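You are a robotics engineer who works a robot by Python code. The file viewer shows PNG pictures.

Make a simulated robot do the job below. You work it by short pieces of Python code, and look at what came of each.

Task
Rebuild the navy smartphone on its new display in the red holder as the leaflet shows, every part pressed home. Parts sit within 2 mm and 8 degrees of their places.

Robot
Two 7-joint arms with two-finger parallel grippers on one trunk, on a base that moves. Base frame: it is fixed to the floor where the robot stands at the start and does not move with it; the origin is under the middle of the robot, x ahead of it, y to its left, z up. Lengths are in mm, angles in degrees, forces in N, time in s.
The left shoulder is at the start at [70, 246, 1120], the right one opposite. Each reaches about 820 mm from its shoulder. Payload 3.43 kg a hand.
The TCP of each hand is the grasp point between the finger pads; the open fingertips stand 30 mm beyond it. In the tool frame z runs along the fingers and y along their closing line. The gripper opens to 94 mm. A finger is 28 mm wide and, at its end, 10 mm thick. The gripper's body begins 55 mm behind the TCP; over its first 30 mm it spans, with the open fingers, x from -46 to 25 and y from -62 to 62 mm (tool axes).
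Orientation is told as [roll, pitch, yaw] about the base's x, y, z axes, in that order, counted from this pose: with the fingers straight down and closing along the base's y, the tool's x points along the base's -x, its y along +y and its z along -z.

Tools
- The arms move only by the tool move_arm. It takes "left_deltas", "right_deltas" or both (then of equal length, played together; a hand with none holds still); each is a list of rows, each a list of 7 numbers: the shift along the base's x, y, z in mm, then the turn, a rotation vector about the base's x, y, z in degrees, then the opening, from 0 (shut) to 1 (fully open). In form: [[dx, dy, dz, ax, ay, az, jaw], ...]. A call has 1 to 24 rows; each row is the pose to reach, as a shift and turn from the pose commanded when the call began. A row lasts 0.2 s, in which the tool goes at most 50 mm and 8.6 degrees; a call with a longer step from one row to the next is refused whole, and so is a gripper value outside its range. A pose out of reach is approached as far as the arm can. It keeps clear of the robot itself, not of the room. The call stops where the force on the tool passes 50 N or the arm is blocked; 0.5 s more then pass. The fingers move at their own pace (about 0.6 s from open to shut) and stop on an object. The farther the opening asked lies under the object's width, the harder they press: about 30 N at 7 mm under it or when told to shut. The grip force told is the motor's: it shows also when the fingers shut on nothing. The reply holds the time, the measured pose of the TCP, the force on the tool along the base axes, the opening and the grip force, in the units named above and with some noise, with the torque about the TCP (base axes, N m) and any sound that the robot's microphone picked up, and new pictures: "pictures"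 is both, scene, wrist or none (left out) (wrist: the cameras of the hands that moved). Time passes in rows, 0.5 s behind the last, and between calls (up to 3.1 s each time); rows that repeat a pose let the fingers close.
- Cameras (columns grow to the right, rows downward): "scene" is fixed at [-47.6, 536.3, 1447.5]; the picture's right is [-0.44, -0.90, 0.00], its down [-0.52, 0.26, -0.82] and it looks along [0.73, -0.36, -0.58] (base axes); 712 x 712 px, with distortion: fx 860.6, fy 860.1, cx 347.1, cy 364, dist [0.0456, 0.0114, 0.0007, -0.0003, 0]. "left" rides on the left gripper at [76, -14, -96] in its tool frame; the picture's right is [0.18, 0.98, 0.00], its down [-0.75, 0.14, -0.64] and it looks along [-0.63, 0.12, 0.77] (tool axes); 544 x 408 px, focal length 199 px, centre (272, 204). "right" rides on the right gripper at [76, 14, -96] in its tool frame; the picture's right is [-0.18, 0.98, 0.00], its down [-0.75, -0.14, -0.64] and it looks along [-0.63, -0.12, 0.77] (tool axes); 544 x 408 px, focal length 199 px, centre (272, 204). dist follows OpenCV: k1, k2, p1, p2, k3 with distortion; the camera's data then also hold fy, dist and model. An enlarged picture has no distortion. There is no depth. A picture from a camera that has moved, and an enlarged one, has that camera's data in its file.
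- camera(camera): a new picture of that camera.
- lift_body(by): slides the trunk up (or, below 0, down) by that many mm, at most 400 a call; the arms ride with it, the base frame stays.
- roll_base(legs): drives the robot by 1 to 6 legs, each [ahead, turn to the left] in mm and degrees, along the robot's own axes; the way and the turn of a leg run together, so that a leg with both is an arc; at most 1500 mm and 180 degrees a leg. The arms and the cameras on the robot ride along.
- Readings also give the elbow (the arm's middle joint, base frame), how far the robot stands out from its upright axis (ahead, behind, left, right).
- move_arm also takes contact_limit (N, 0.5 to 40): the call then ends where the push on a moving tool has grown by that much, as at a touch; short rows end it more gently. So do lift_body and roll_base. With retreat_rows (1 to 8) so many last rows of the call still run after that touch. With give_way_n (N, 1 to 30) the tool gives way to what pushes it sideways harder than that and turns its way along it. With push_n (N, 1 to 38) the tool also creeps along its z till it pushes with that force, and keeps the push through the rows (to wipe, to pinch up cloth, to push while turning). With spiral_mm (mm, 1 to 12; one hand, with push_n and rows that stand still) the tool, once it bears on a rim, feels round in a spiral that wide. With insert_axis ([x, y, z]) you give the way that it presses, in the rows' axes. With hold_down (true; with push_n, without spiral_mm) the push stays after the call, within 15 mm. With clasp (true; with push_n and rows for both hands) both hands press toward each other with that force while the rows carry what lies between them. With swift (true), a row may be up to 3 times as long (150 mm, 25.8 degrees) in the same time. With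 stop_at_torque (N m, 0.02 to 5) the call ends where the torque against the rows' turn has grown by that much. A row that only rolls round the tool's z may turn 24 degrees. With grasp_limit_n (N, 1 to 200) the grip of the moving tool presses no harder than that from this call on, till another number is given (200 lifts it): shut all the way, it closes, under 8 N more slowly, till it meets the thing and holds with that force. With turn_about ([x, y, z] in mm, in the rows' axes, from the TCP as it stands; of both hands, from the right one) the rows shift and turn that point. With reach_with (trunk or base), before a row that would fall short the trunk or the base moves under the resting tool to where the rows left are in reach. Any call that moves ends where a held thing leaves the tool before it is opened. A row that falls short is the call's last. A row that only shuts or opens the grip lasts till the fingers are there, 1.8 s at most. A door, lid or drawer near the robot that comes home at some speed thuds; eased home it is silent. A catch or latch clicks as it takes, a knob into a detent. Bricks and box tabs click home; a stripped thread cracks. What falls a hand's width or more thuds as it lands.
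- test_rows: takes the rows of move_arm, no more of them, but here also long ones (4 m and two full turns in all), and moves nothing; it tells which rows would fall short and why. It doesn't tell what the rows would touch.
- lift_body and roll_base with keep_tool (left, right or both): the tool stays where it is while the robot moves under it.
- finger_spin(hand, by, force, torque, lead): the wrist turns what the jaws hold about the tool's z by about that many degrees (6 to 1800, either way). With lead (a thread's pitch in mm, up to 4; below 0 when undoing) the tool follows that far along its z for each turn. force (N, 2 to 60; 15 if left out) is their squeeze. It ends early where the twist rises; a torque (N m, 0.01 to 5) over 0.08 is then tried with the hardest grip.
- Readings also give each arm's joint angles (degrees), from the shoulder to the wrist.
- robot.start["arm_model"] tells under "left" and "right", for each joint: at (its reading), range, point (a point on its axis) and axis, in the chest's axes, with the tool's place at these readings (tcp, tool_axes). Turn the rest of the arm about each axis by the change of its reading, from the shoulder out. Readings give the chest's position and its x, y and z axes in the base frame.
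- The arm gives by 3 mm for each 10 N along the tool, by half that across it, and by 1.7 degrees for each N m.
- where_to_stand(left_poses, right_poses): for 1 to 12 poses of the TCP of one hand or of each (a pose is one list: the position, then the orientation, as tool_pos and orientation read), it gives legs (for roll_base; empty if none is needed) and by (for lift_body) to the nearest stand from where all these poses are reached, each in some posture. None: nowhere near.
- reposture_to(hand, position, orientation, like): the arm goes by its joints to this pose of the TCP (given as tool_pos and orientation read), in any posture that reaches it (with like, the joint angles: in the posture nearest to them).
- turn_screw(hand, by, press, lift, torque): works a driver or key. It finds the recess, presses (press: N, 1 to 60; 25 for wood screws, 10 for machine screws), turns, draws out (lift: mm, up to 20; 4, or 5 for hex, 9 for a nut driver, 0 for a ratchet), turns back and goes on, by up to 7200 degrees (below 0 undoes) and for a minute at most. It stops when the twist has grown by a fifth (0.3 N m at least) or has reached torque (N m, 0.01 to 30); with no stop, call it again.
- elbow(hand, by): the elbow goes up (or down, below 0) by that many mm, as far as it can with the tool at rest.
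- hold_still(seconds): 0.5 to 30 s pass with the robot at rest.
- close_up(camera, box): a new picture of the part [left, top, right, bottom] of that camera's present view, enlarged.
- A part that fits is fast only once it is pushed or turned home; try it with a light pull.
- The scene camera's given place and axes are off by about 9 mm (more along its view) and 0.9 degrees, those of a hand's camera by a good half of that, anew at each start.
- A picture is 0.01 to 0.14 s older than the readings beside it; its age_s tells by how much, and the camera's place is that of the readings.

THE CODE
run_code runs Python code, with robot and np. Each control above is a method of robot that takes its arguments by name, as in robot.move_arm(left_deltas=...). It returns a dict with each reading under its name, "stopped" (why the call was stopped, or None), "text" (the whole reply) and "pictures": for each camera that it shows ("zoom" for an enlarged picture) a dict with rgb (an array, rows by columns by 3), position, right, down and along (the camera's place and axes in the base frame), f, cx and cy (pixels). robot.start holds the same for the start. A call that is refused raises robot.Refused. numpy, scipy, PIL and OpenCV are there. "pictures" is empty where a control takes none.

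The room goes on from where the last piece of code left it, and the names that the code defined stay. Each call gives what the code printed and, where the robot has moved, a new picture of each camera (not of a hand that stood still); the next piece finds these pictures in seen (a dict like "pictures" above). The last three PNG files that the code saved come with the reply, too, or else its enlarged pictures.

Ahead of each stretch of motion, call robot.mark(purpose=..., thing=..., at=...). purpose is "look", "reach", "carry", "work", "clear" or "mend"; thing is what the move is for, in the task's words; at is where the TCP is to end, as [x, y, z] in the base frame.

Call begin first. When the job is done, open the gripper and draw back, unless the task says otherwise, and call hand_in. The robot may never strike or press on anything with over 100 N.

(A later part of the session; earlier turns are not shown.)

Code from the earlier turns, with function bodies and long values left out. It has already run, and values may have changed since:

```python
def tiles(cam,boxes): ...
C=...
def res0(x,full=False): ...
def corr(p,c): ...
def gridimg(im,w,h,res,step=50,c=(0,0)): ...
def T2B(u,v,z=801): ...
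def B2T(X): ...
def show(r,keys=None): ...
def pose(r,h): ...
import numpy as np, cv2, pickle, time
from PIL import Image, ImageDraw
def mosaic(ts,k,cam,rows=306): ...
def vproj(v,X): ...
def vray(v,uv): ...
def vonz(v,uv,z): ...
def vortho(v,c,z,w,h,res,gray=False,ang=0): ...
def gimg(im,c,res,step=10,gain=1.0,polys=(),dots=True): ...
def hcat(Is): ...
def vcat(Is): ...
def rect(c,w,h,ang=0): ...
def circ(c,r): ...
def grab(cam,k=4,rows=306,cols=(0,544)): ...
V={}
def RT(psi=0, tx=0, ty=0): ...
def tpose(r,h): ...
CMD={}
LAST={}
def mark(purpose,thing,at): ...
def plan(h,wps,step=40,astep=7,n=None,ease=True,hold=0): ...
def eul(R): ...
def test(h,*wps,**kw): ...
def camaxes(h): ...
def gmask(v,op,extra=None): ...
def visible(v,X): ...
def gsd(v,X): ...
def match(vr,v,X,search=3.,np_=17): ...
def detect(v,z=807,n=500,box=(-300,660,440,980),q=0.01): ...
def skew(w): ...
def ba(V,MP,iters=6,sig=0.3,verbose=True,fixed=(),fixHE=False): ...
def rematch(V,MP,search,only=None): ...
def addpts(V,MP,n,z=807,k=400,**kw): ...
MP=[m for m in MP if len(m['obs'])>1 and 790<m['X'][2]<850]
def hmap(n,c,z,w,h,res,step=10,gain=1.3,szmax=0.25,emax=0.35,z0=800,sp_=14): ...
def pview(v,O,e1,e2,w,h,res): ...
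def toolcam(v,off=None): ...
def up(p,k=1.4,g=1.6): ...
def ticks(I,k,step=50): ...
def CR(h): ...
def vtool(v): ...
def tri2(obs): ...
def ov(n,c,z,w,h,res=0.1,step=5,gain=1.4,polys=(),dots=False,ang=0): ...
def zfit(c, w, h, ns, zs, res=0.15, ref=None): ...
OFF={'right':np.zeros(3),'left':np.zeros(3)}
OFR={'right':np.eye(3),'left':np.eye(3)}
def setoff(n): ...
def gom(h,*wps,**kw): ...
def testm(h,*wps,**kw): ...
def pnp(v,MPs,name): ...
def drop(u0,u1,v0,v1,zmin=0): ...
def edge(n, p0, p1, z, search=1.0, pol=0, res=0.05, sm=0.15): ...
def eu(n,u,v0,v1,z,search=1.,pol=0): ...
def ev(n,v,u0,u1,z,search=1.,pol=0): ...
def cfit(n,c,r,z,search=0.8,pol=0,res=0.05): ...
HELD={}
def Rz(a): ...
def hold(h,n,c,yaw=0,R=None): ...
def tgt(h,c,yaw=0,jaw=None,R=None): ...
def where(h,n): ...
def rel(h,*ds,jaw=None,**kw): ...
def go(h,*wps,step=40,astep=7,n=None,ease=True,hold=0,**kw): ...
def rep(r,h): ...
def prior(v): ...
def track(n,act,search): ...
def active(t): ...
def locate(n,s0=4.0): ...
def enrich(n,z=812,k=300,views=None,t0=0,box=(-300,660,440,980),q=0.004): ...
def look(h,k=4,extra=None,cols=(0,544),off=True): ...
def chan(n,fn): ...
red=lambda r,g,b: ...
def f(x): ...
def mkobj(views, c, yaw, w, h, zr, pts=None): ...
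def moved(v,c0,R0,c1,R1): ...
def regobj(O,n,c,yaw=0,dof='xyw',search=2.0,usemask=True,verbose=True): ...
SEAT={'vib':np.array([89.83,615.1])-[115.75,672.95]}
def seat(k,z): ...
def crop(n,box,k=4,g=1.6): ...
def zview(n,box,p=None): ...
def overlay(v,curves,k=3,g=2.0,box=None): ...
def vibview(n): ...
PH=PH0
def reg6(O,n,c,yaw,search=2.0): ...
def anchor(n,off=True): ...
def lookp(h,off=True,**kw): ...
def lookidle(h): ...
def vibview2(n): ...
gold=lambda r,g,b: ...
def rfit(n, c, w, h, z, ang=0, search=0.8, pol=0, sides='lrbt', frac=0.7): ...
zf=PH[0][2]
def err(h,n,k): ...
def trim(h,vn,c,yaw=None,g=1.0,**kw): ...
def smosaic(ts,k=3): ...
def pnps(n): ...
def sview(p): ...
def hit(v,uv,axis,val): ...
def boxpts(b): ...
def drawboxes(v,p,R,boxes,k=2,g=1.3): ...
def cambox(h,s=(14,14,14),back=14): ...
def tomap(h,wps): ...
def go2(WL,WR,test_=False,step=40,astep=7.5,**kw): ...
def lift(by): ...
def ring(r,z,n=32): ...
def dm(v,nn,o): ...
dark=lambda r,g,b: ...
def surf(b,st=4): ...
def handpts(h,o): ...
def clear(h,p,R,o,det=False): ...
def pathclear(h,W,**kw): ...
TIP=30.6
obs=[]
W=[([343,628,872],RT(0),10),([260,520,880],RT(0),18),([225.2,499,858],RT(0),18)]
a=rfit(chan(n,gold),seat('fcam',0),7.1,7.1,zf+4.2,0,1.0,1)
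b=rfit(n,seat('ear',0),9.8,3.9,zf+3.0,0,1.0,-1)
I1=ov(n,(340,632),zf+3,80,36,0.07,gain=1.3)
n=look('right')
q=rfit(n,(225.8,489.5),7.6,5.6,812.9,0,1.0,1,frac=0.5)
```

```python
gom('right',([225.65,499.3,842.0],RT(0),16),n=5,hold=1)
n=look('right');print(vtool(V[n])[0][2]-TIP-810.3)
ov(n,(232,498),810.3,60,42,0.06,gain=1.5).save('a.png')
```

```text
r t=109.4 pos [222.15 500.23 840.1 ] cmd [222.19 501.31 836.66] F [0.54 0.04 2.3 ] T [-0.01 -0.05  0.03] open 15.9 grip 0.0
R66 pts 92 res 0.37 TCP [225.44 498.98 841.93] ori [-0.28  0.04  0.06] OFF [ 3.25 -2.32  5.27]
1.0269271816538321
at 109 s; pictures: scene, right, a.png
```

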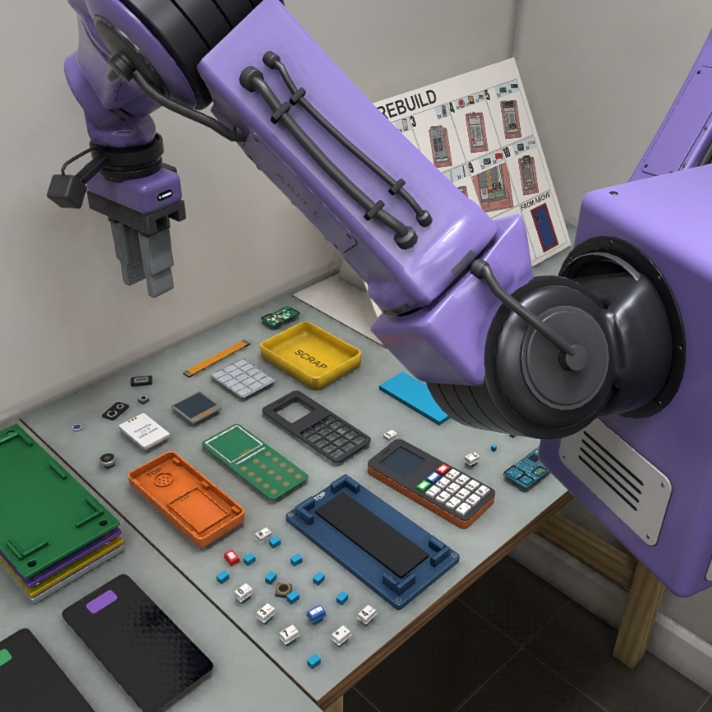

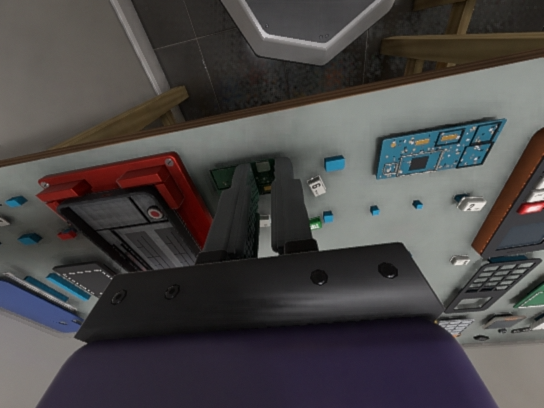

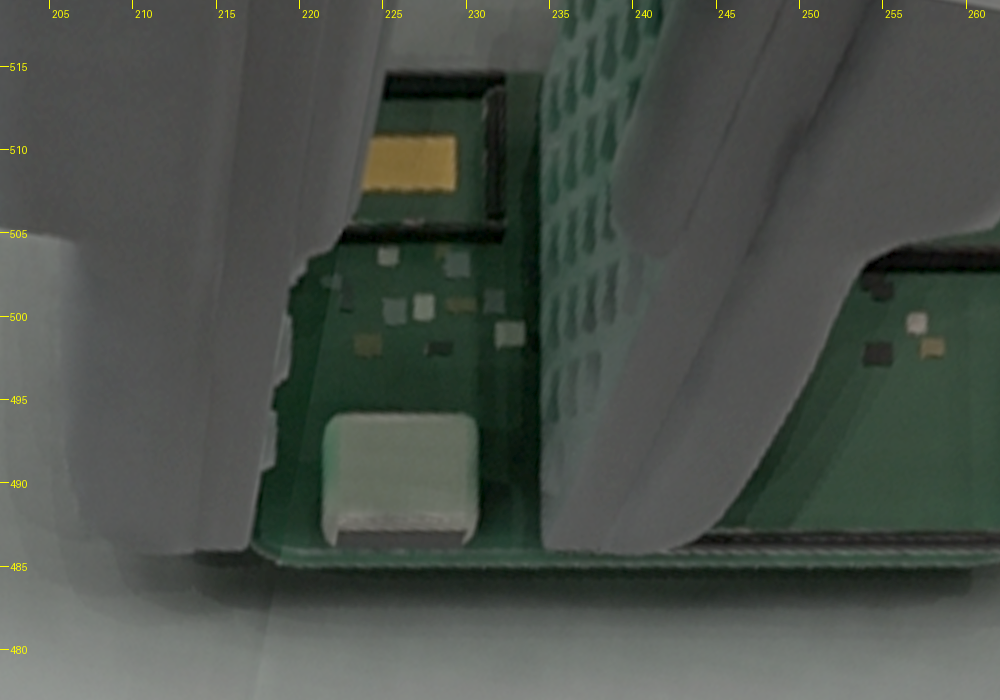

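```python
def model(refs,others,c,yaw,w,h,z,zr=(-0.4,0.8),k=250):
    new=[]
    for a in refs:
        P=addpts(V,[],a,z,k,box=(c[0]-max(w,h)/2-1,c[0]+max(w,h)/2+1,c[1]-max(w,h)/2-1,c[1]+max(w,h)/2+1),q=0.001)
        if P: rematch(V,P,1.5,only=[b for b in list(refs)+list(others) if b!=a]);new+=[m for m in P if len(m['obs'])>1]
    ba(V,new,5,verbose=False,fixed=list(V),fixHE=True)
    O=mkobj(list(refs)+list(others),[c[0],c[1],z],yaw,w,h,zr,new);print('z',np.median([q[2] for q,_ in O['pts']])+z);return O
q=rfit('R39',(241,500.2),49.8,29,810.3,0,0.9,0,sides='ltb',frac=0.5);print(q)
print(eu('R65',265.5,492,508,810.3,1.0),eu('R65',215.8,490,495,810.3,1.0),ev('R65',485.8,222,258,810.3,0.5),ev('R21',514.7,246,256,810.3,0.8))
SB=model(['R65','R39','R21'],['R57','R58','R19','R64','R40','R66'],(240.7,500.2),0,48,27,810.3)
go('right',(CMD['right']['p']+[0.1,0,0.9],None,16),n=1,ease=False)
go('right',(None,None,0),n=1,hold=1,grasp_limit_n=14)
drop(212,270,482,518)
n=look('right');c,w=regobj(SB,n,[240.7,500.2,810.3],0,dof='xyw',usemask=False);hold('right',n,c,w);ng=n
if LAST['right']['right_opening']>6:
    mark('carry','green sub board',[336,501.5,853])
    rel('right',[0,0,3.5],n=2)
    n=look('right');c,e=where('right',n);print(c,e);regobj(SB,n,c,e[2],dof='xyzw',usemask=False)
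ov(n,(238,498),where('right',n)[0][2],70,42,0.06,gain=1.5).save('a.png')
```

```text
[240.85 500.19  49.8   29.27   0.36]
264.47937 215.78835 486.1045 513.925
model points 8
z 810.3211182215127
r t=110.5 pos [222.41 499.41 839.9 ] cmd [222.29 501.31 837.56] F [0.31 0.32 0.7 ] T [ 0.04 -0.    0.03] open 15.9 grip 0.0
r t=111.5 pos [221.91 499.16 839.8 ] cmd [222.29 501.31 837.56] F [ 0.06 -0.13 -1.1 ] T [-0.02 -0.    0.  ] open 8.2 grip 19.5
R67 pts 75 res 0.39 TCP [224.67 497.62 842.03] ori [-0.04 -0.29  0.12] OFF [ 2.38 -3.69  4.47]
regobj: few 1
in hand [ -2.57 -15.88  31.81]
r t=112.4 pos [221.38 498.49 843.4 ] cmd [222.29 501.31 841.06] F [-0.54  0.28  0.2 ] T [ 0.    0.07 -0.04] open 8.2 grip 19.6
R68 pts 95 res 0.39 TCP [224.96 497.74 845.45] ori [-0.04 -0.26  0.14] OFF [ 2.67 -3.57  4.39]
[240.98 500.32 813.71] [0.   0.03 0.01]
regobj: few 1
at 112 s; pictures: scene, right, a.png
```

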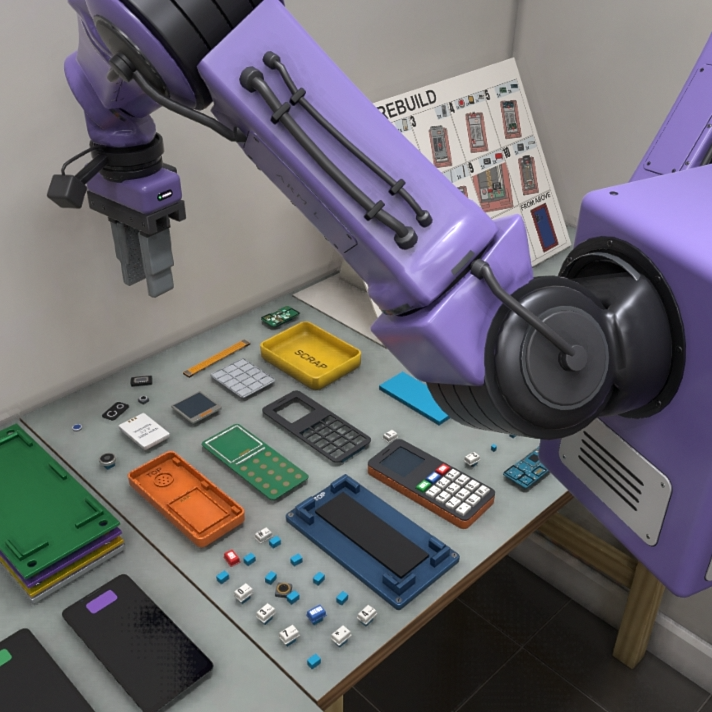

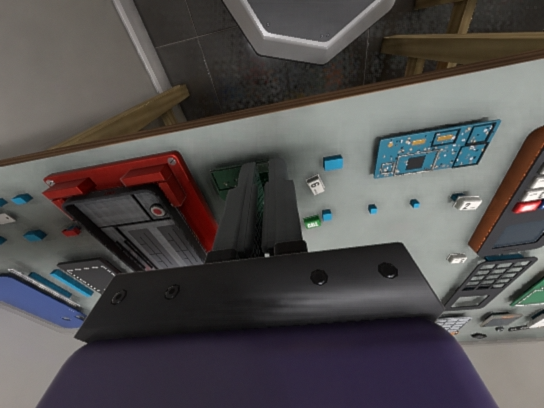

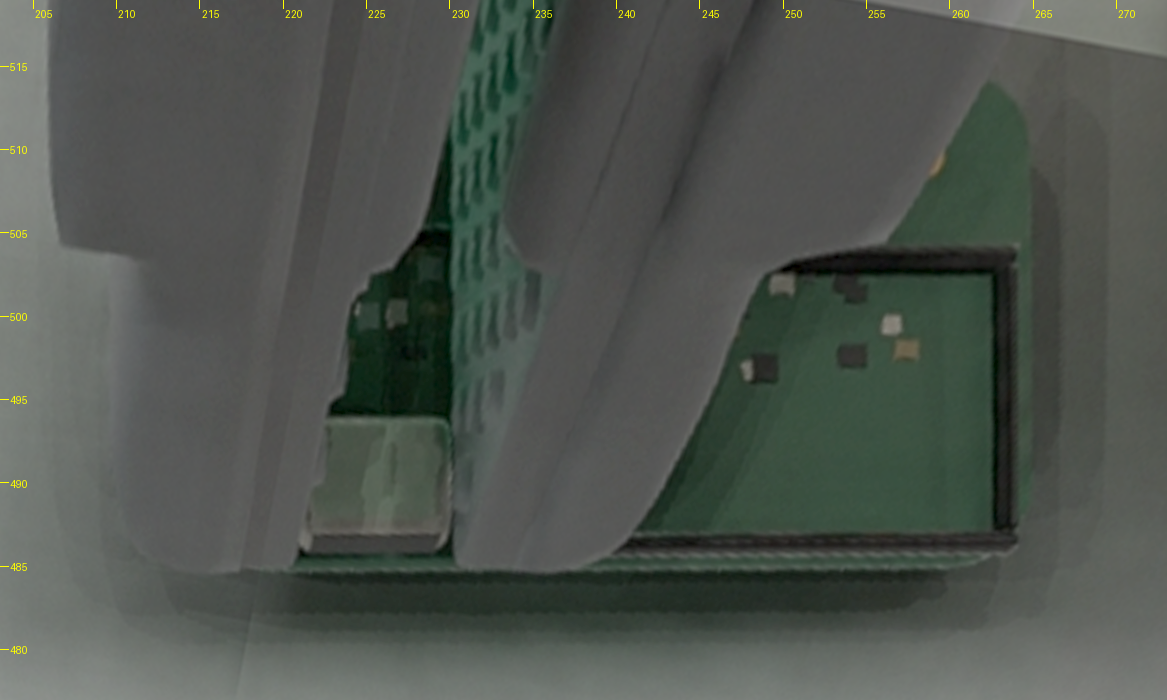

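```python
print(CMD['right'],vtool(V['R68'])[0],vtool(V['R67'])[0],HELD['right'])
A=ov('R68',(240.5,500),813.71,64,44,0.07,5,1.4)
B=ov('R67',(240.5,500),810.3,64,44,0.07,5,1.4)
hcat([A,B]).save('a.png')
print([ (k,np.round(vtool(V[k])[0],1)) for k in V if k[0]=='R' and k[1:].isdigit() and int(k[1:])>58])
Image.fromarray(V['R68']['img']).resize((1360,765)).save('b.png')
```

```text
{'p': array([222.29, 501.31, 841.06]), 'R': array([[-0., -1.,  0.],
       [-1.,  0., -0.],
       [ 0., -0., -1.]]), 'j': 0.0} [224.96 497.74 845.45] [224.67 497.62 842.03] (array([ -2.57, -15.88,  31.81]), array([[ 0.  , -1.  ,  0.  ],
       [-1.  , -0.  , -0.01],
       [ 0.01, -0.  , -1.  ]]))
[('R59', array([332.5, 561.9, 852.1])), ('R60', array([344.2, 629.9, 861.2])), ('R61', array([343.6, 630.1, 854.7])), ('R62', array([343.7, 630.1, 854.8])), ('R63', array([343.9, 629.8, 853.2])), ('R64', array([299.8, 569.6, 881.9])), ('R65', array([226.4, 500.4, 857.4])), ('R66', array([225.4, 499. , 841.9])), ('R67', array([224.7, 497.6, 842. ])), ('R68', array([225. , 497.7, 845.4]))]
at 112 s; pictures: a.png, b.png
```

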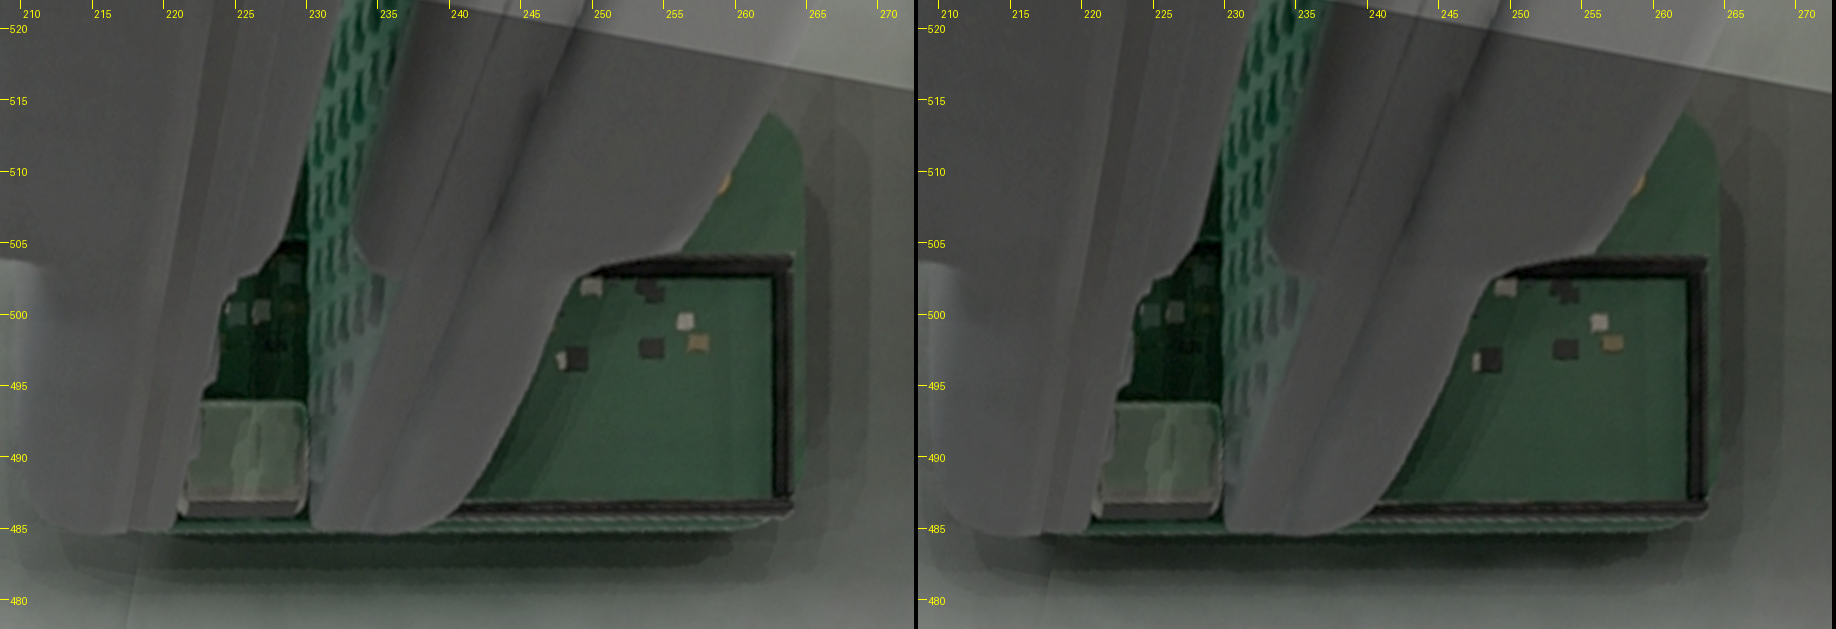

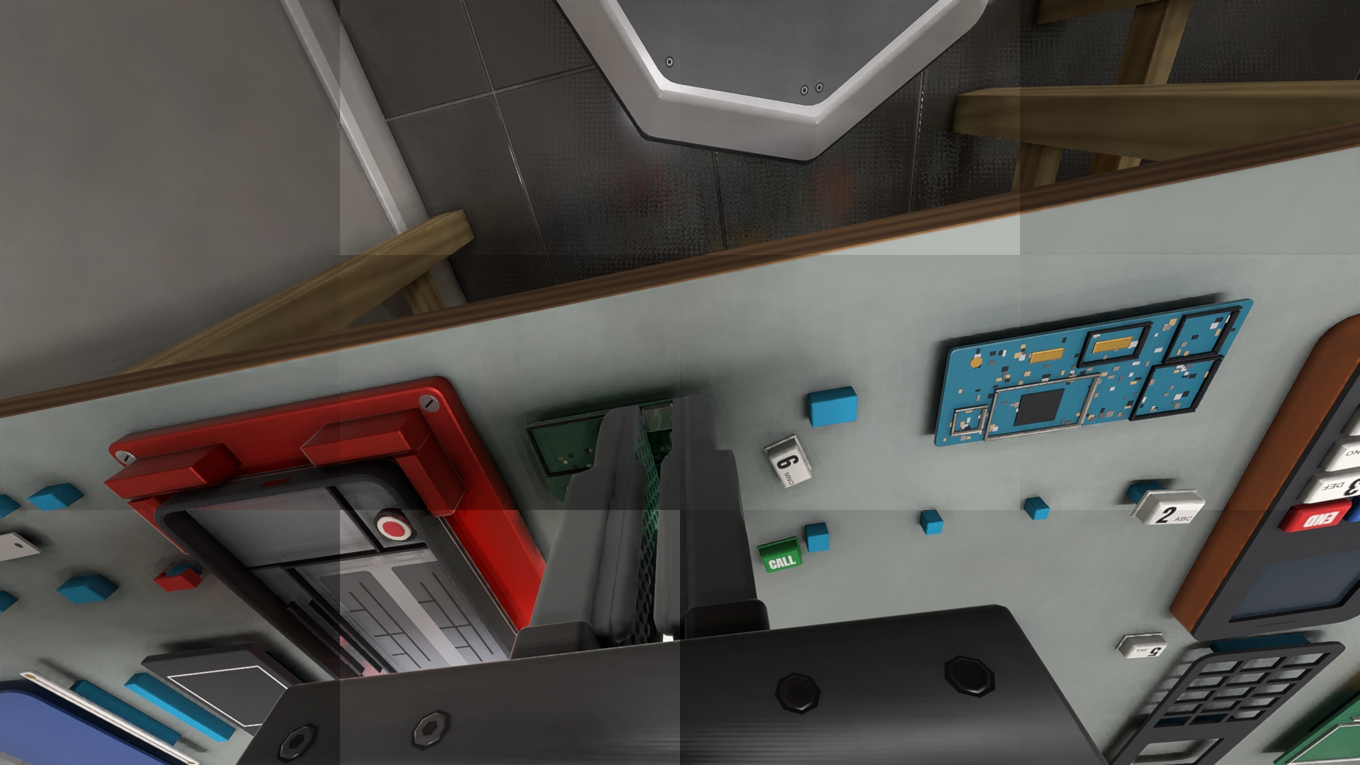

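```python
A=ov('R64',(240.7,500.2),810.3,60,40,0.065,5,1.4,polys=[rect((240.7,500.2),49.8,29.2)])
B=ov('R65',(240.7,500.2),810.3,60,40,0.065,5,1.4,polys=[rect((240.7,500.2),49.8,29.2)])
hcat([A,B]).save('a.png')
print([(k,np.round(V[k]['o'],0)) for k in V if k[0]=='R' and k[1:].isdigit() and int(k[1:])>30])
C=ov('R64',(345,503),821.6,76,46,0.08,5,1.6,polys=[rect((351.45,502.65),49.8,29.2)])
D=ov('R59',(345,503),821.6,76,46,0.08,5,1.6,polys=[rect((351.45,502.65),49.8,29.2)])
hcat([C,D]).save('b.png')
```

```text
Traceback (most recent call last):
  File "code104", line 1, in <module>
    A=ov('R64',(240.7,500.2),810.3,60,40,0.065,5,1.4,polys=[rect((240.7,500.2),49.8,29.2)])
  File "code24", line 11, in ov
    return gimg(vortho(V[n],c,z,w,h,res,ang=ang),c,res,step,gain,polys,dots)
ValueError: too many values to unpack (expected 2)
at 112 s; pictures: none, as the robot has not moved
```

```python
G=(0,255,0);Y=(255,255,0);RD=(255,0,0);CY=(0,255,255)
A=ov('R64',(240.7,500.2),810.3,60,40,0.065,5,1.4,polys=[(rect((240.7,500.2),49.8,29.2),RD)])
B=ov('R65',(240.7,500.2),810.3,60,40,0.065,5,1.4,polys=[(rect((240.7,500.2),49.8,29.2),RD)])
hcat([A,B]).save('a.png')
print([(k,np.round(V[k]['o'],0)) for k in V if k[0]=='R' and k[1:].isdigit() and int(k[1:])>30])
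C=ov('R64',(345,503),821.6,76,46,0.08,5,1.6,polys=[(rect((351.45,502.65),49.8,29.2),RD)])
D=ov('R59',(345,503),821.6,76,46,0.08,5,1.6,polys=[(rect((351.45,502.65),49.8,29.2),RD)])
hcat([C,D]).save('b.png')
```

```text
[('R31', array([398., 489., 945.])), ('R32', array([397., 490., 945.])), ('R33', array([396., 490., 945.])), ('R34', array([396., 489., 945.])), ('R35', array([397., 490., 948.])), ('R36', array([397., 490., 945.])), ('R37', array([397., 490., 945.])), ('R38', array([397., 489., 945.])), ('R39', array([325., 471., 974.])), ('R40', array([ 87., 469., 950.])), ('R41', array([ 88., 469., 934.])), ('R42', array([ 88., 469., 934.])), ('R43', array([306., 554., 957.])), ('R44', array([306., 555., 949.])), ('R45', array([306., 555., 945.])), ('R46', array([306., 555., 945.])), ('R47', array([305., 555., 947.])), ('R48', array([306., 555., 945.])), ('R49', array([305., 555., 945.])), ('R50', array([306., 554., 947.])), ('R51', array([487., 730., 994.])), ('R52', array([534., 822., 938.])), ('R53', array([535., 822., 925.])), ('R54', array([536., 823., 925.])), ('R55', array([ 522.,  782., 1039.])), ('R56', array([338., 483., 951.])), ('R57', array([339., 485., 943.])), ('R58', array([314., 486., 945.])), ('R59', array([314., 487., 944.])), ('R60', array([326., 555., 954.])), ('R61', array([325., 555., 947.])), ('R62', array([325., 555., 947.])), ('R63', array([325., 554., 945.])), ('R64', array([281., 494., 974.])), ('R65', array([209., 425., 950.])), ('R66', array([207., 424., 935.])), ('R67', array([206., 422., 934.])), ('R68', array([206., 422., 938.]))]
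at 112 s; pictures: a.png, b.png
```

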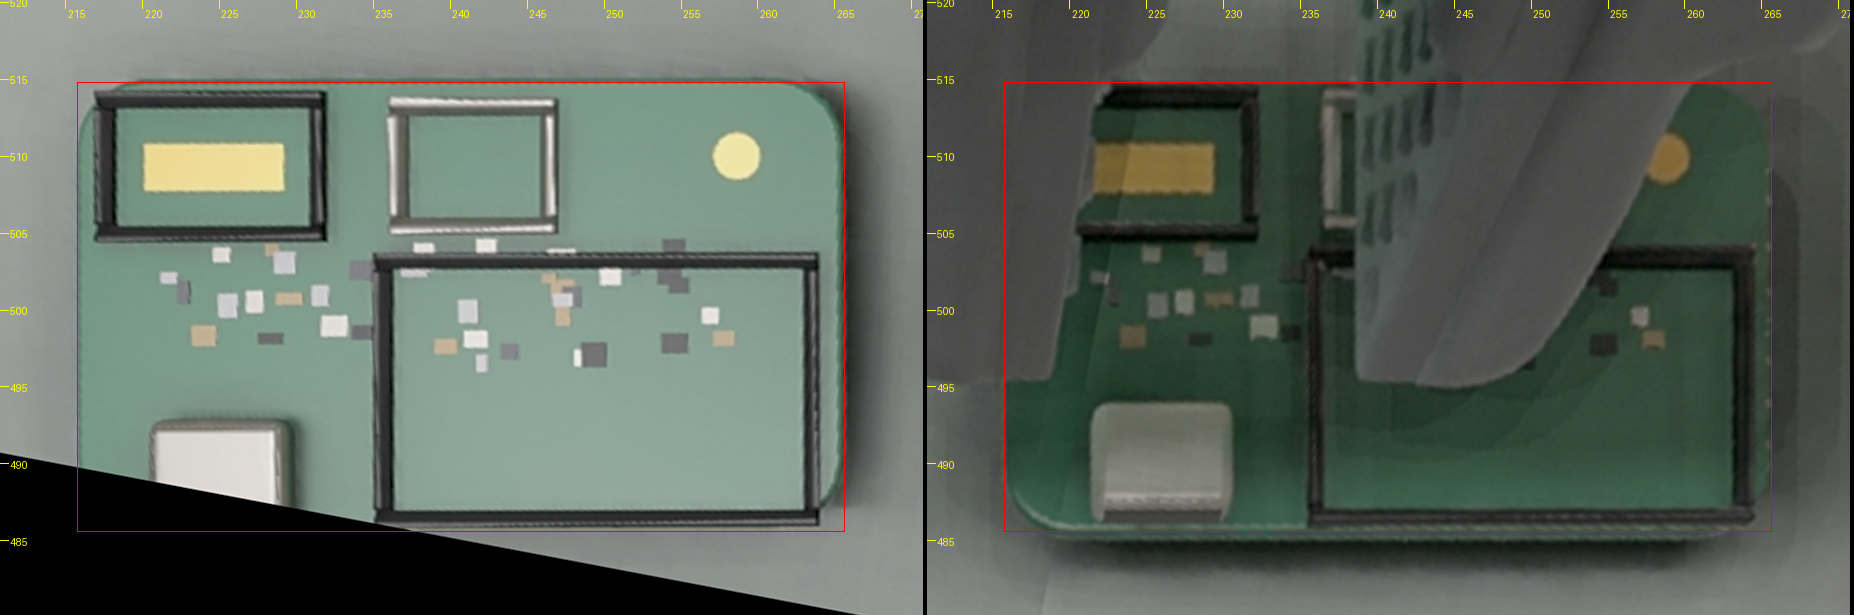

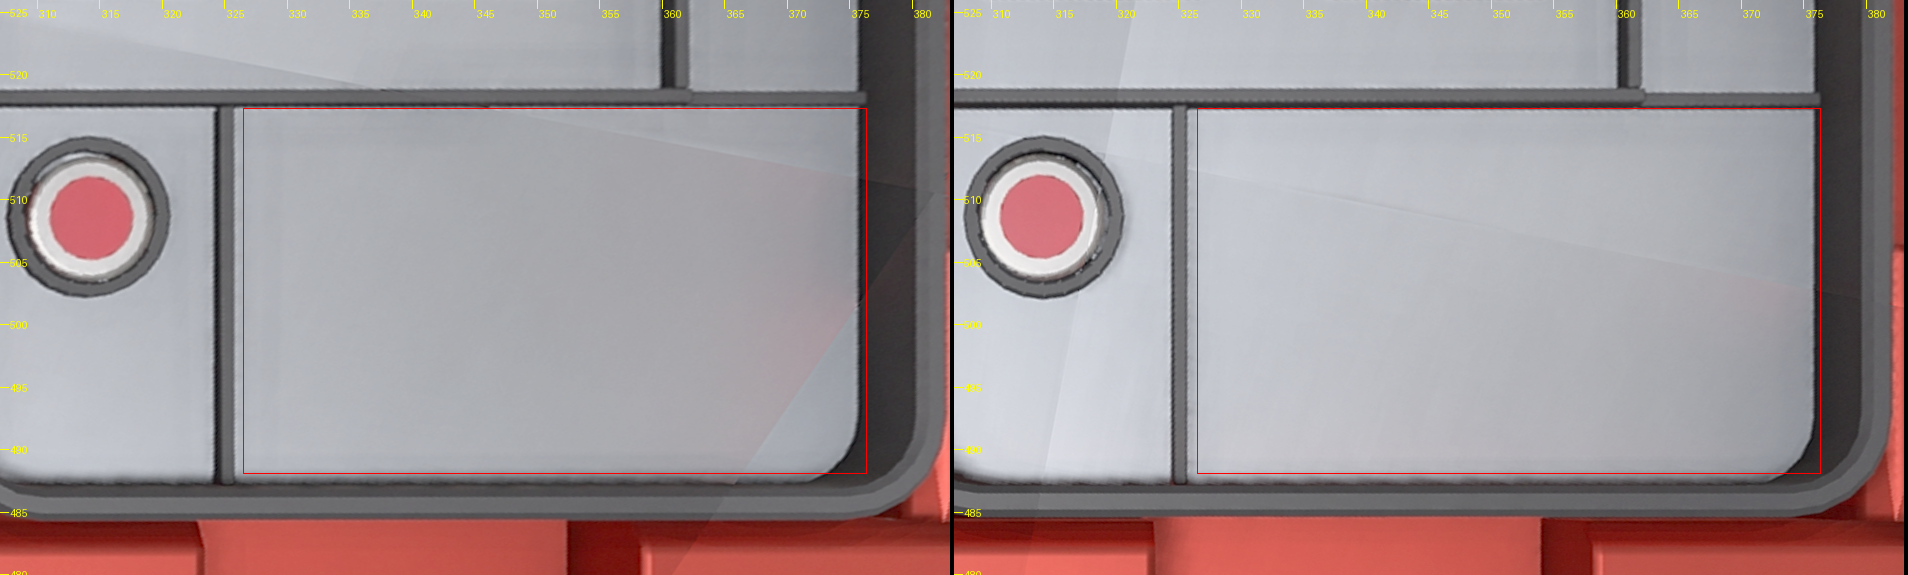

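```python
def pshift(n0,c0,z0,n1,c1,z1,w,h,res=0.05,search=1.5,a0=0,a1=0):
    # where the patch round c0 (view n0, height z0) is found near c1 (view n1, height z1)
    v0=V[n0] if isinstance(n0,str) else n0;v1=V[n1] if isinstance(n1,str) else n1
    A=vortho(v0,c0,z0,w,h,res,ang=a0).astype(np.float32);B=vortho(v1,c1,z1,w+2*search,h+2*search,res,ang=a1).astype(np.float32)
    def pre(I):
        g=I.mean(2);g=np.log(g+8);return cv2.GaussianBlur(g,(0,0),0.12/res)-cv2.GaussianBlur(g,(0,0),1.0/res)
    S=cv2.matchTemplate(pre(B),pre(A),cv2.TM_CCOEFF_NORMED);y,x=np.unravel_index(S.argmax(),S.shape)
    sub=lambda a,b,c:(a-c)/(2*(a-2*b+c)+1e-9)
    dx=sub(*S[y,x-1:x+2]) if 0<x<S.shape[1]-1 else 0;dy=sub(*S[y-1:y+2,x]) if 0<y<S.shape[0]-1 else 0
    d=np.array([(x+dx-(S.shape[1]-1)/2)*res,-(y+dy-(S.shape[0]-1)/2)*res])
    return np.array(c1[:2],float)+Rz(a1)[:2,:2]@d,round(float(S.max()),2)
print('R64',rfit('R64',(240.7,500.2),49.8,29.2,810.1,sides='lrt',frac=0.5))
print('R65 bottom',ev('R65',485.7,225,258,810.3,1.0),'right',eu('R65',265.4,490,510,810.3,0.8))
for n,z in(('R65',810.3),('R66',810.3),('R67',810.3),('R68',813.71)):
    print(n,pshift('R64',(256.2,498.6),810.3,n,(256,498.6),z,6,4.5),pshift('R64',(226.8,499.8),810.3,n,(226.5,499.8),z,4.4,5))
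print(zfit((256.2,498.6),6,4.5,['R64','R65'],np.arange(809,812,0.05),0.08))
for n,z in(('R64',819.75),('R59',819.75),('R58',819.75)):
    print(n,'rib l',eu(n,325.7,492,512,821.6,0.5),'rib t',ev(n,517.4,335,358,821.6,0.6),'wall r',eu(n,376.9,495,512,819.75,0.8),'wall b',ev(n,486.6,335,365,828,0.8))
```

```text
R64 [240.4  500.36  49.59  29.2   -1.  ]
R65 bottom 485.06995 right 265.51724
R65 (array([256.38, 498.54]), 0.9) (array([226.98, 499.77]), 0.95)
R66 (array([256.36, 498.51]), 0.92) (array([226.98, 499.76]), 0.93)
R67 (array([255.54, 498.35]), 0.92) (array([226.1 , 499.33]), 0.73)
R68 (array([255.8 , 498.41]), 0.93) (array([226.35, 499.42]), 0.74)
(810.45, 0.89)
R64 rib l 325.76184 rib t 517.4012 wall r 376.74854 wall b 486.57007
R59 rib l 325.69464 rib t 517.24475 wall r 376.7019 wall b 487.42502
R58 rib l 325.69083 rib t 517.23596 wall r 376.71307 wall b 487.42502
at 112 s; pictures: none, as the robot has not moved
```

```python
hold('right','R68',(240.0,500.05,813.75),0.3)
SEAT['sub']=np.array([351.15,502.25])-PH[0][:2]-[0.08,0]
print(seat('sub',821.65))
p,R,_=tgt('right',seat('sub',831.6),0.07);print(p,eul(R))
mark('carry','green sub board',p-[0,0,10])
r=gom('right',((238,498,864),R),((p[0]-22,p[1],869),R),(p,R),step=30,hold=1)
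n=lookp('right');print(where('right',n),err('right',n,'sub'))
c=where('right',n)[0]
A=ov(n,(348,500),c[2],72,44,0.075,5,1.5,polys=[(rect(c[:2],49.6,29.3),RD)])
B=ov(n,(348,500),828.05,72,44,0.075,5,1.5,polys=[(rect(PH[0][:2],73.3,159.7),CY),(rect(PH[0][:2],77.4,163.6),CY)])
hcat([A,B]).save('a.png')
```

```text
in hand [ -2.3  -14.9   31.77]
[351.15 502.26 821.65]
[336.1  500.01 863.3 ] [-0.04 -0.26 -0.09]
r t=114.1 pos [332.1 501.1 861.4] cmd [333.43 503.58 858.91] F [-0.31 -0.95  0.6 ] T [ 0.01 -0.01  0.01] open 8.2 grip 19.5
R69 pts 96 res 0.16 TCP [335.55 499.34 863.12] ori [-0.07 -0.21  0.14] OFF [ 2.13 -4.24  4.21]
reg6: few 0
(array([350.56, 501.63, 831.4 ]), array([-0.03,  0.05,  0.3 ])) [-0.58 -0.63 11.65]
at 114 s; pictures: scene, right, a.png
```

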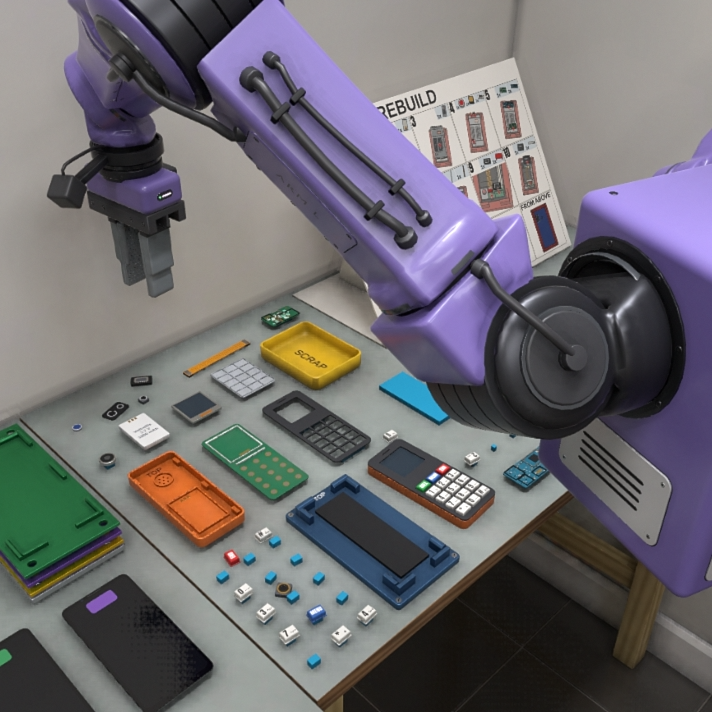

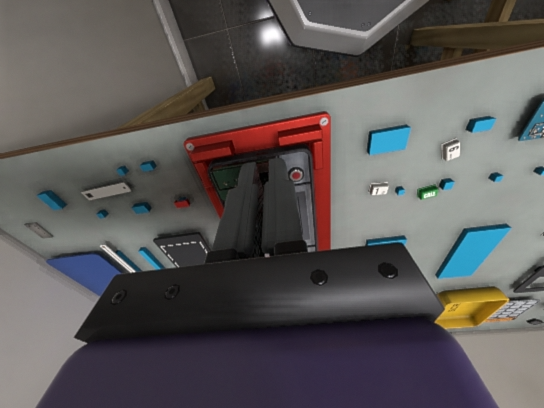

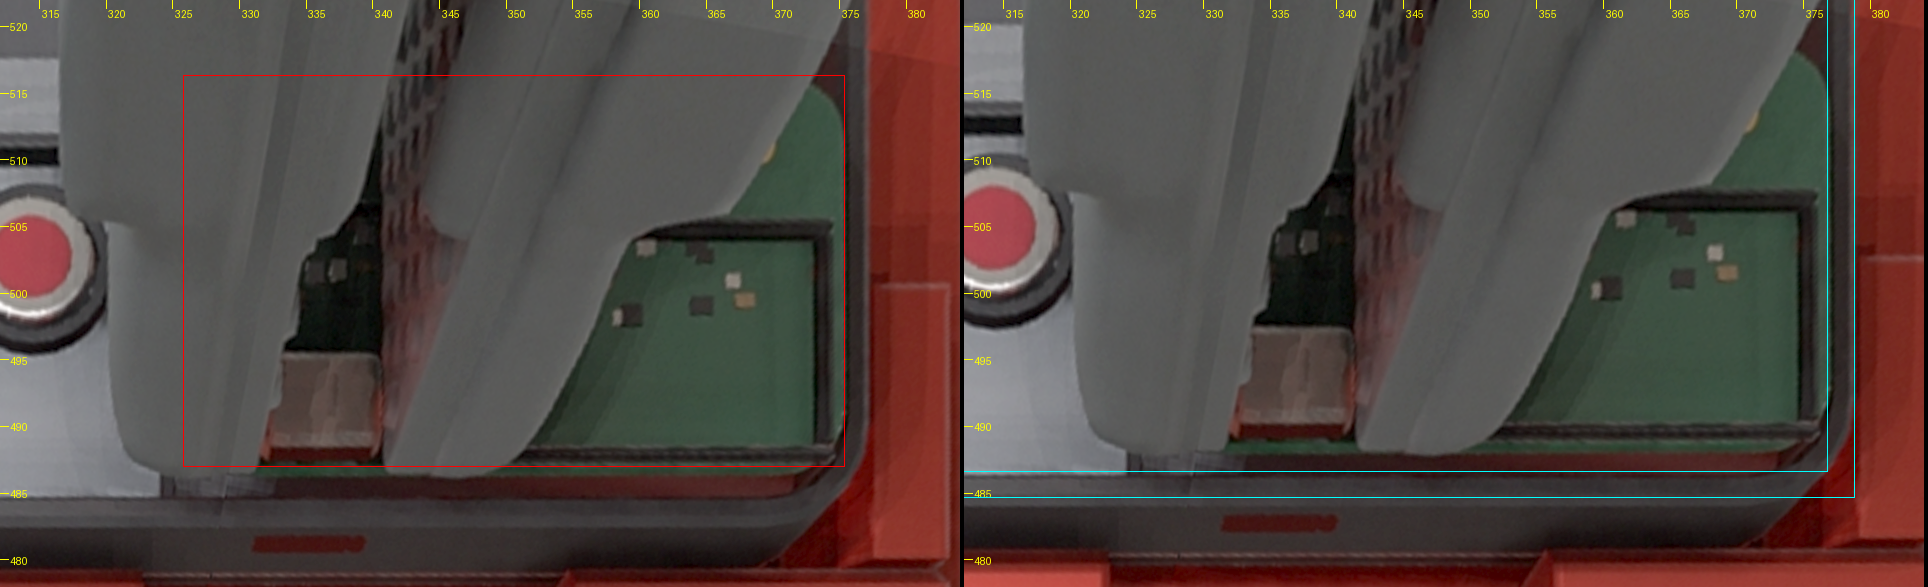

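```python
print(pshift('R64',(256.2,498.6),810.3,n,np.array([256.2,498.6])-[240.4,500.3]+c[:2],c[2],6,4.5),np.array([256.2,498.6])-[240.4,500.3]+c[:2])
r=rel('right',(0.5,0.7,-1.0),(0.5,0.7,-3.9),n=4,contact_limit=3)
n=look('right');print(where('right',n),err('right',n,'sub'))
c=where('right',n)[0]
A=ov(n,(348,497),c[2],72,36,0.075,5,1.5,polys=[(rect(c[:2],49.6,29.3),RD)])
B=ov(n,(348,497),828.05,72,36,0.075,5,1.5,polys=[(rect(PH[0][:2],73.3,159.7),CY),(rect(PH[0][:2],77.4,163.6),CY)])
hcat([A,B]).save('a.png')
```

```text
(array([366.3 , 499.86]), 0.91) [366.36 499.93]
r t=115.2 pos [334.15 501.91 857.9 ] cmd [333.93 504.28 855.01] F [-0.36  1.17 -0.1 ] T [ 0.02 -0.05  0.05] open 8.2 grip 19.8
R70 pts 97 res 0.20 TCP [336.62 500.71 859.79] ori [-0.07 -0.31 -0.35] OFF [ 2.69 -3.57  4.78]
(array([351.71, 502.88, 828.1 ]), array([-0.03, -0.05, -0.19])) [0.56 0.61 8.35]
at 115 s; pictures: scene, right, a.png
```

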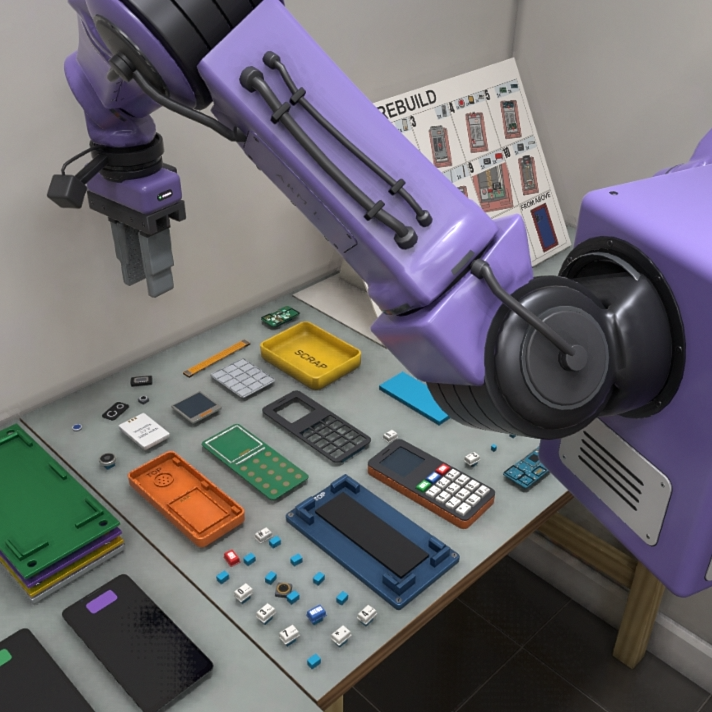

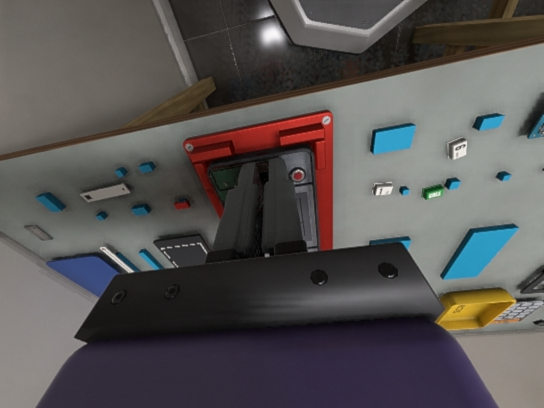

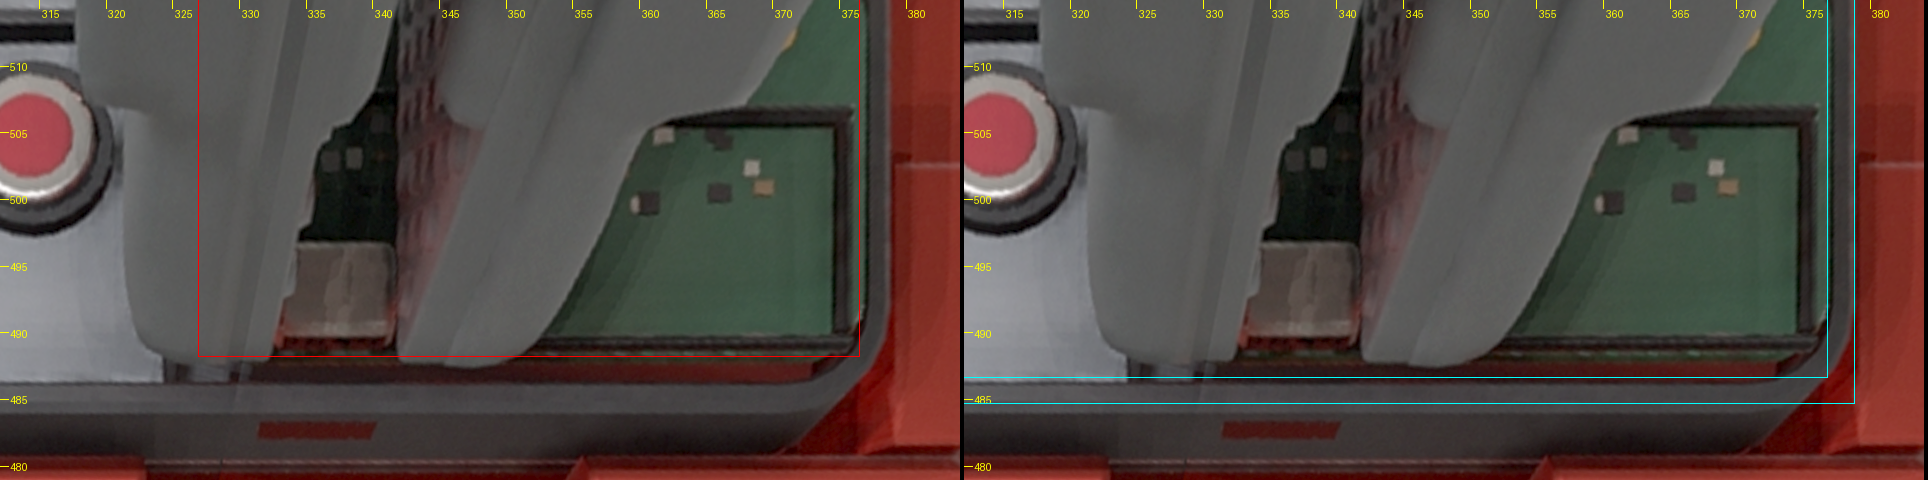

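```python
r=rel('right',(-0.25,-0.25,-1.2),(-0.3,-0.3,-3.7),n=4,contact_limit=3)
n=look('right');print(where('right',n),err('right',n,'sub'))
c=where('right',n)[0]
print(pshift('R64',(256.2,498.6),810.3,n,np.array([256.2,498.6])-[240.4,500.3]+c[:2],c[2],6,4.5),np.array([256.2,498.6])-[240.4,500.3]+c[:2])
A=ov(n,(348,500),c[2],72,42,0.075,5,1.5,polys=[(rect(c[:2],49.6,29.3),RD)])
B=ov(n,(348,500),828.05,72,42,0.075,5,1.5,polys=[(rect(PH[0][:2],73.3,159.7),CY),(rect(PH[0][:2],77.4,163.6),CY)])
hcat([A,B]).save('a.png')
```

```text
r t=116.3 pos [334.06 501.62 854.  ] cmd [333.63 503.98 851.31] F [-1.81  1.22  0.5 ] T [ 0.    0.01 -0.01] open 8.2 grip 19.4
R71 pts 90 res 0.20 TCP [336.68 500.3  856.  ] ori [ 0.   -0.26 -0.27] OFF [ 3.05 -3.68  4.69]
(array([351.74, 502.53, 824.3 ]), array([ 0.04, -0.  , -0.1 ])) [0.59 0.26 4.55]
(array([367.66, 500.93]), 0.91) [367.54 500.83]
at 116 s; pictures: scene, right, a.png
```

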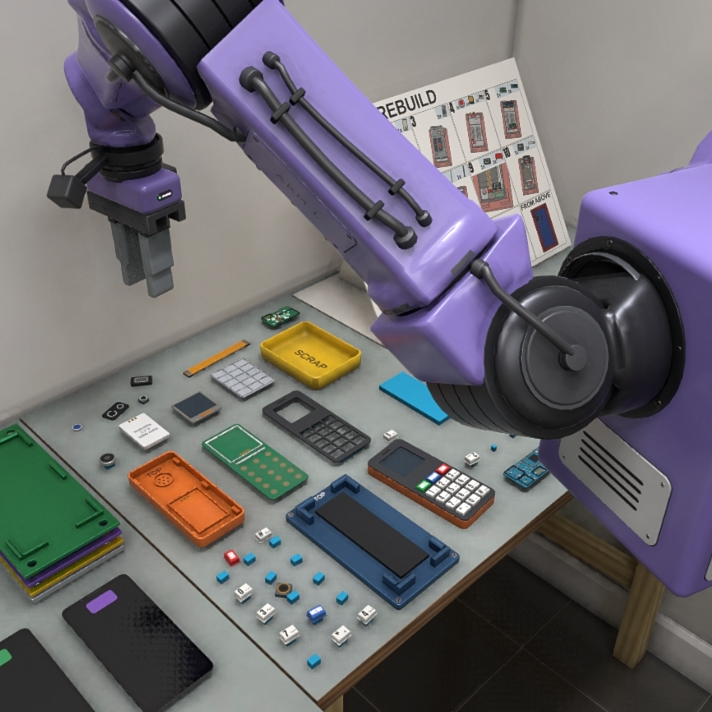

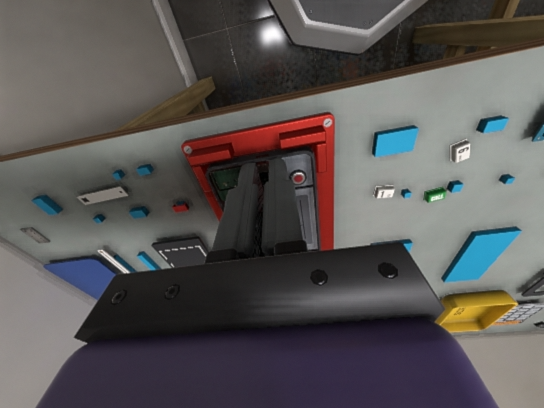

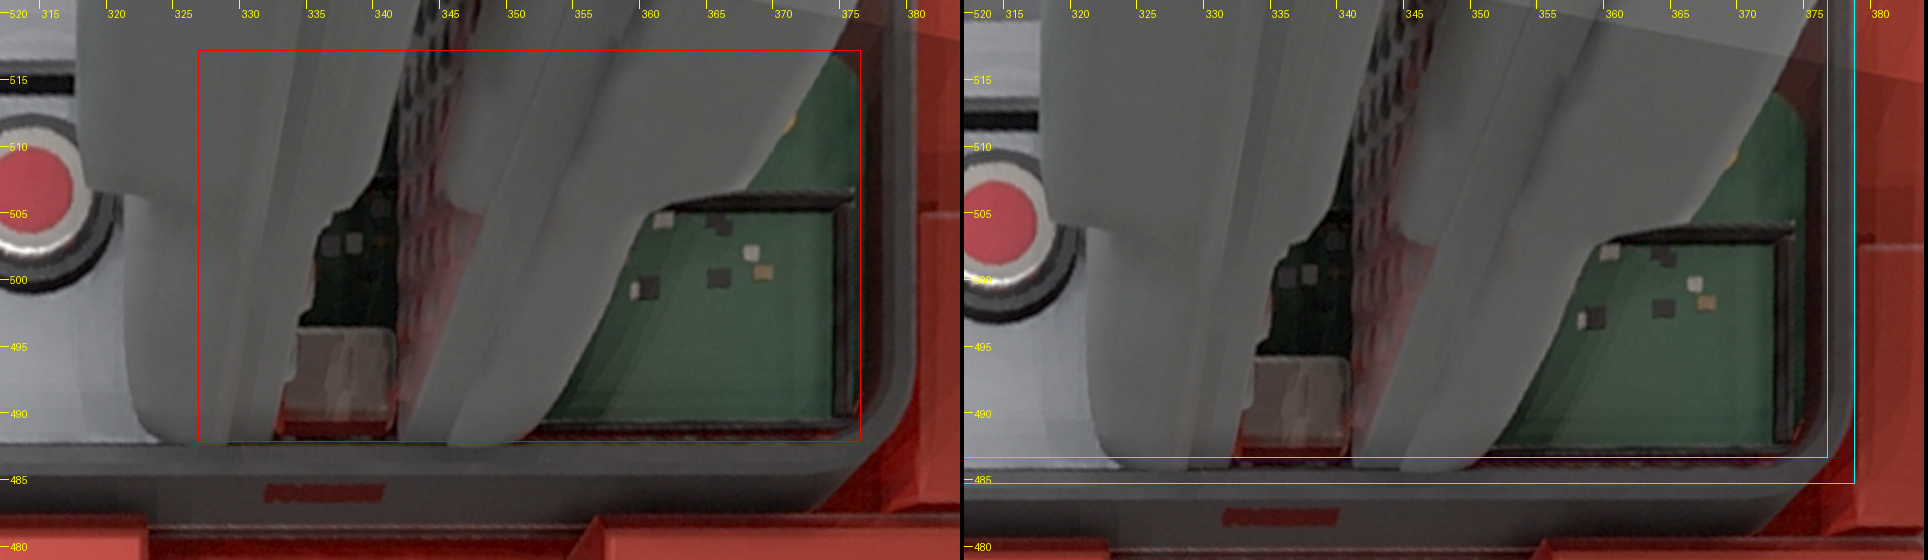

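```python
r=rel('right',(-0.4,-0.3,-0.8),(-0.45,-0.35,-3.6),n=5,contact_limit=4,hold=1)
n=look('right',off=False);print(where('right',n),err('right',n,'sub'))
c=where('right',n)[0]
print(pshift('R64',(256.2,498.6),810.3,n,np.array([256.2,498.6])-[240.4,500.3]+c[:2],c[2],6,4.5),np.array([256.2,498.6])-[240.4,500.3]+c[:2])
A=ov(n,(348,500),c[2],72,42,0.075,5,1.5,polys=[(rect(c[:2],49.6,29.3),RD)])
A.save('a.png')
```

```text
r t=117.8 pos [333.55 501.68 853.7 ] cmd [333.43 503.83 851.18] F [-0.8   0.78  1.4 ] T [ 0.03 -0.01 -0.02] open 8.2 grip 19.2
    ["stopped in row 5 (right hand): the force on the tool changed by as much as was asked; the commanded pose now lies on the row's line, as far along as the tool got"]
R72 pts 90 res 0.22 TCP [336.25 500.31 855.69] ori [-0.01 -0.27 -0.33] OFF [ 2.82 -3.53  4.51]
(array([351.31, 502.52, 823.99]), array([ 0.04, -0.01, -0.17])) [0.17 0.25 4.24]
(array([367.09, 500.56]), 0.92) [367.11 500.82]
at 118 s; pictures: scene, a.png
```

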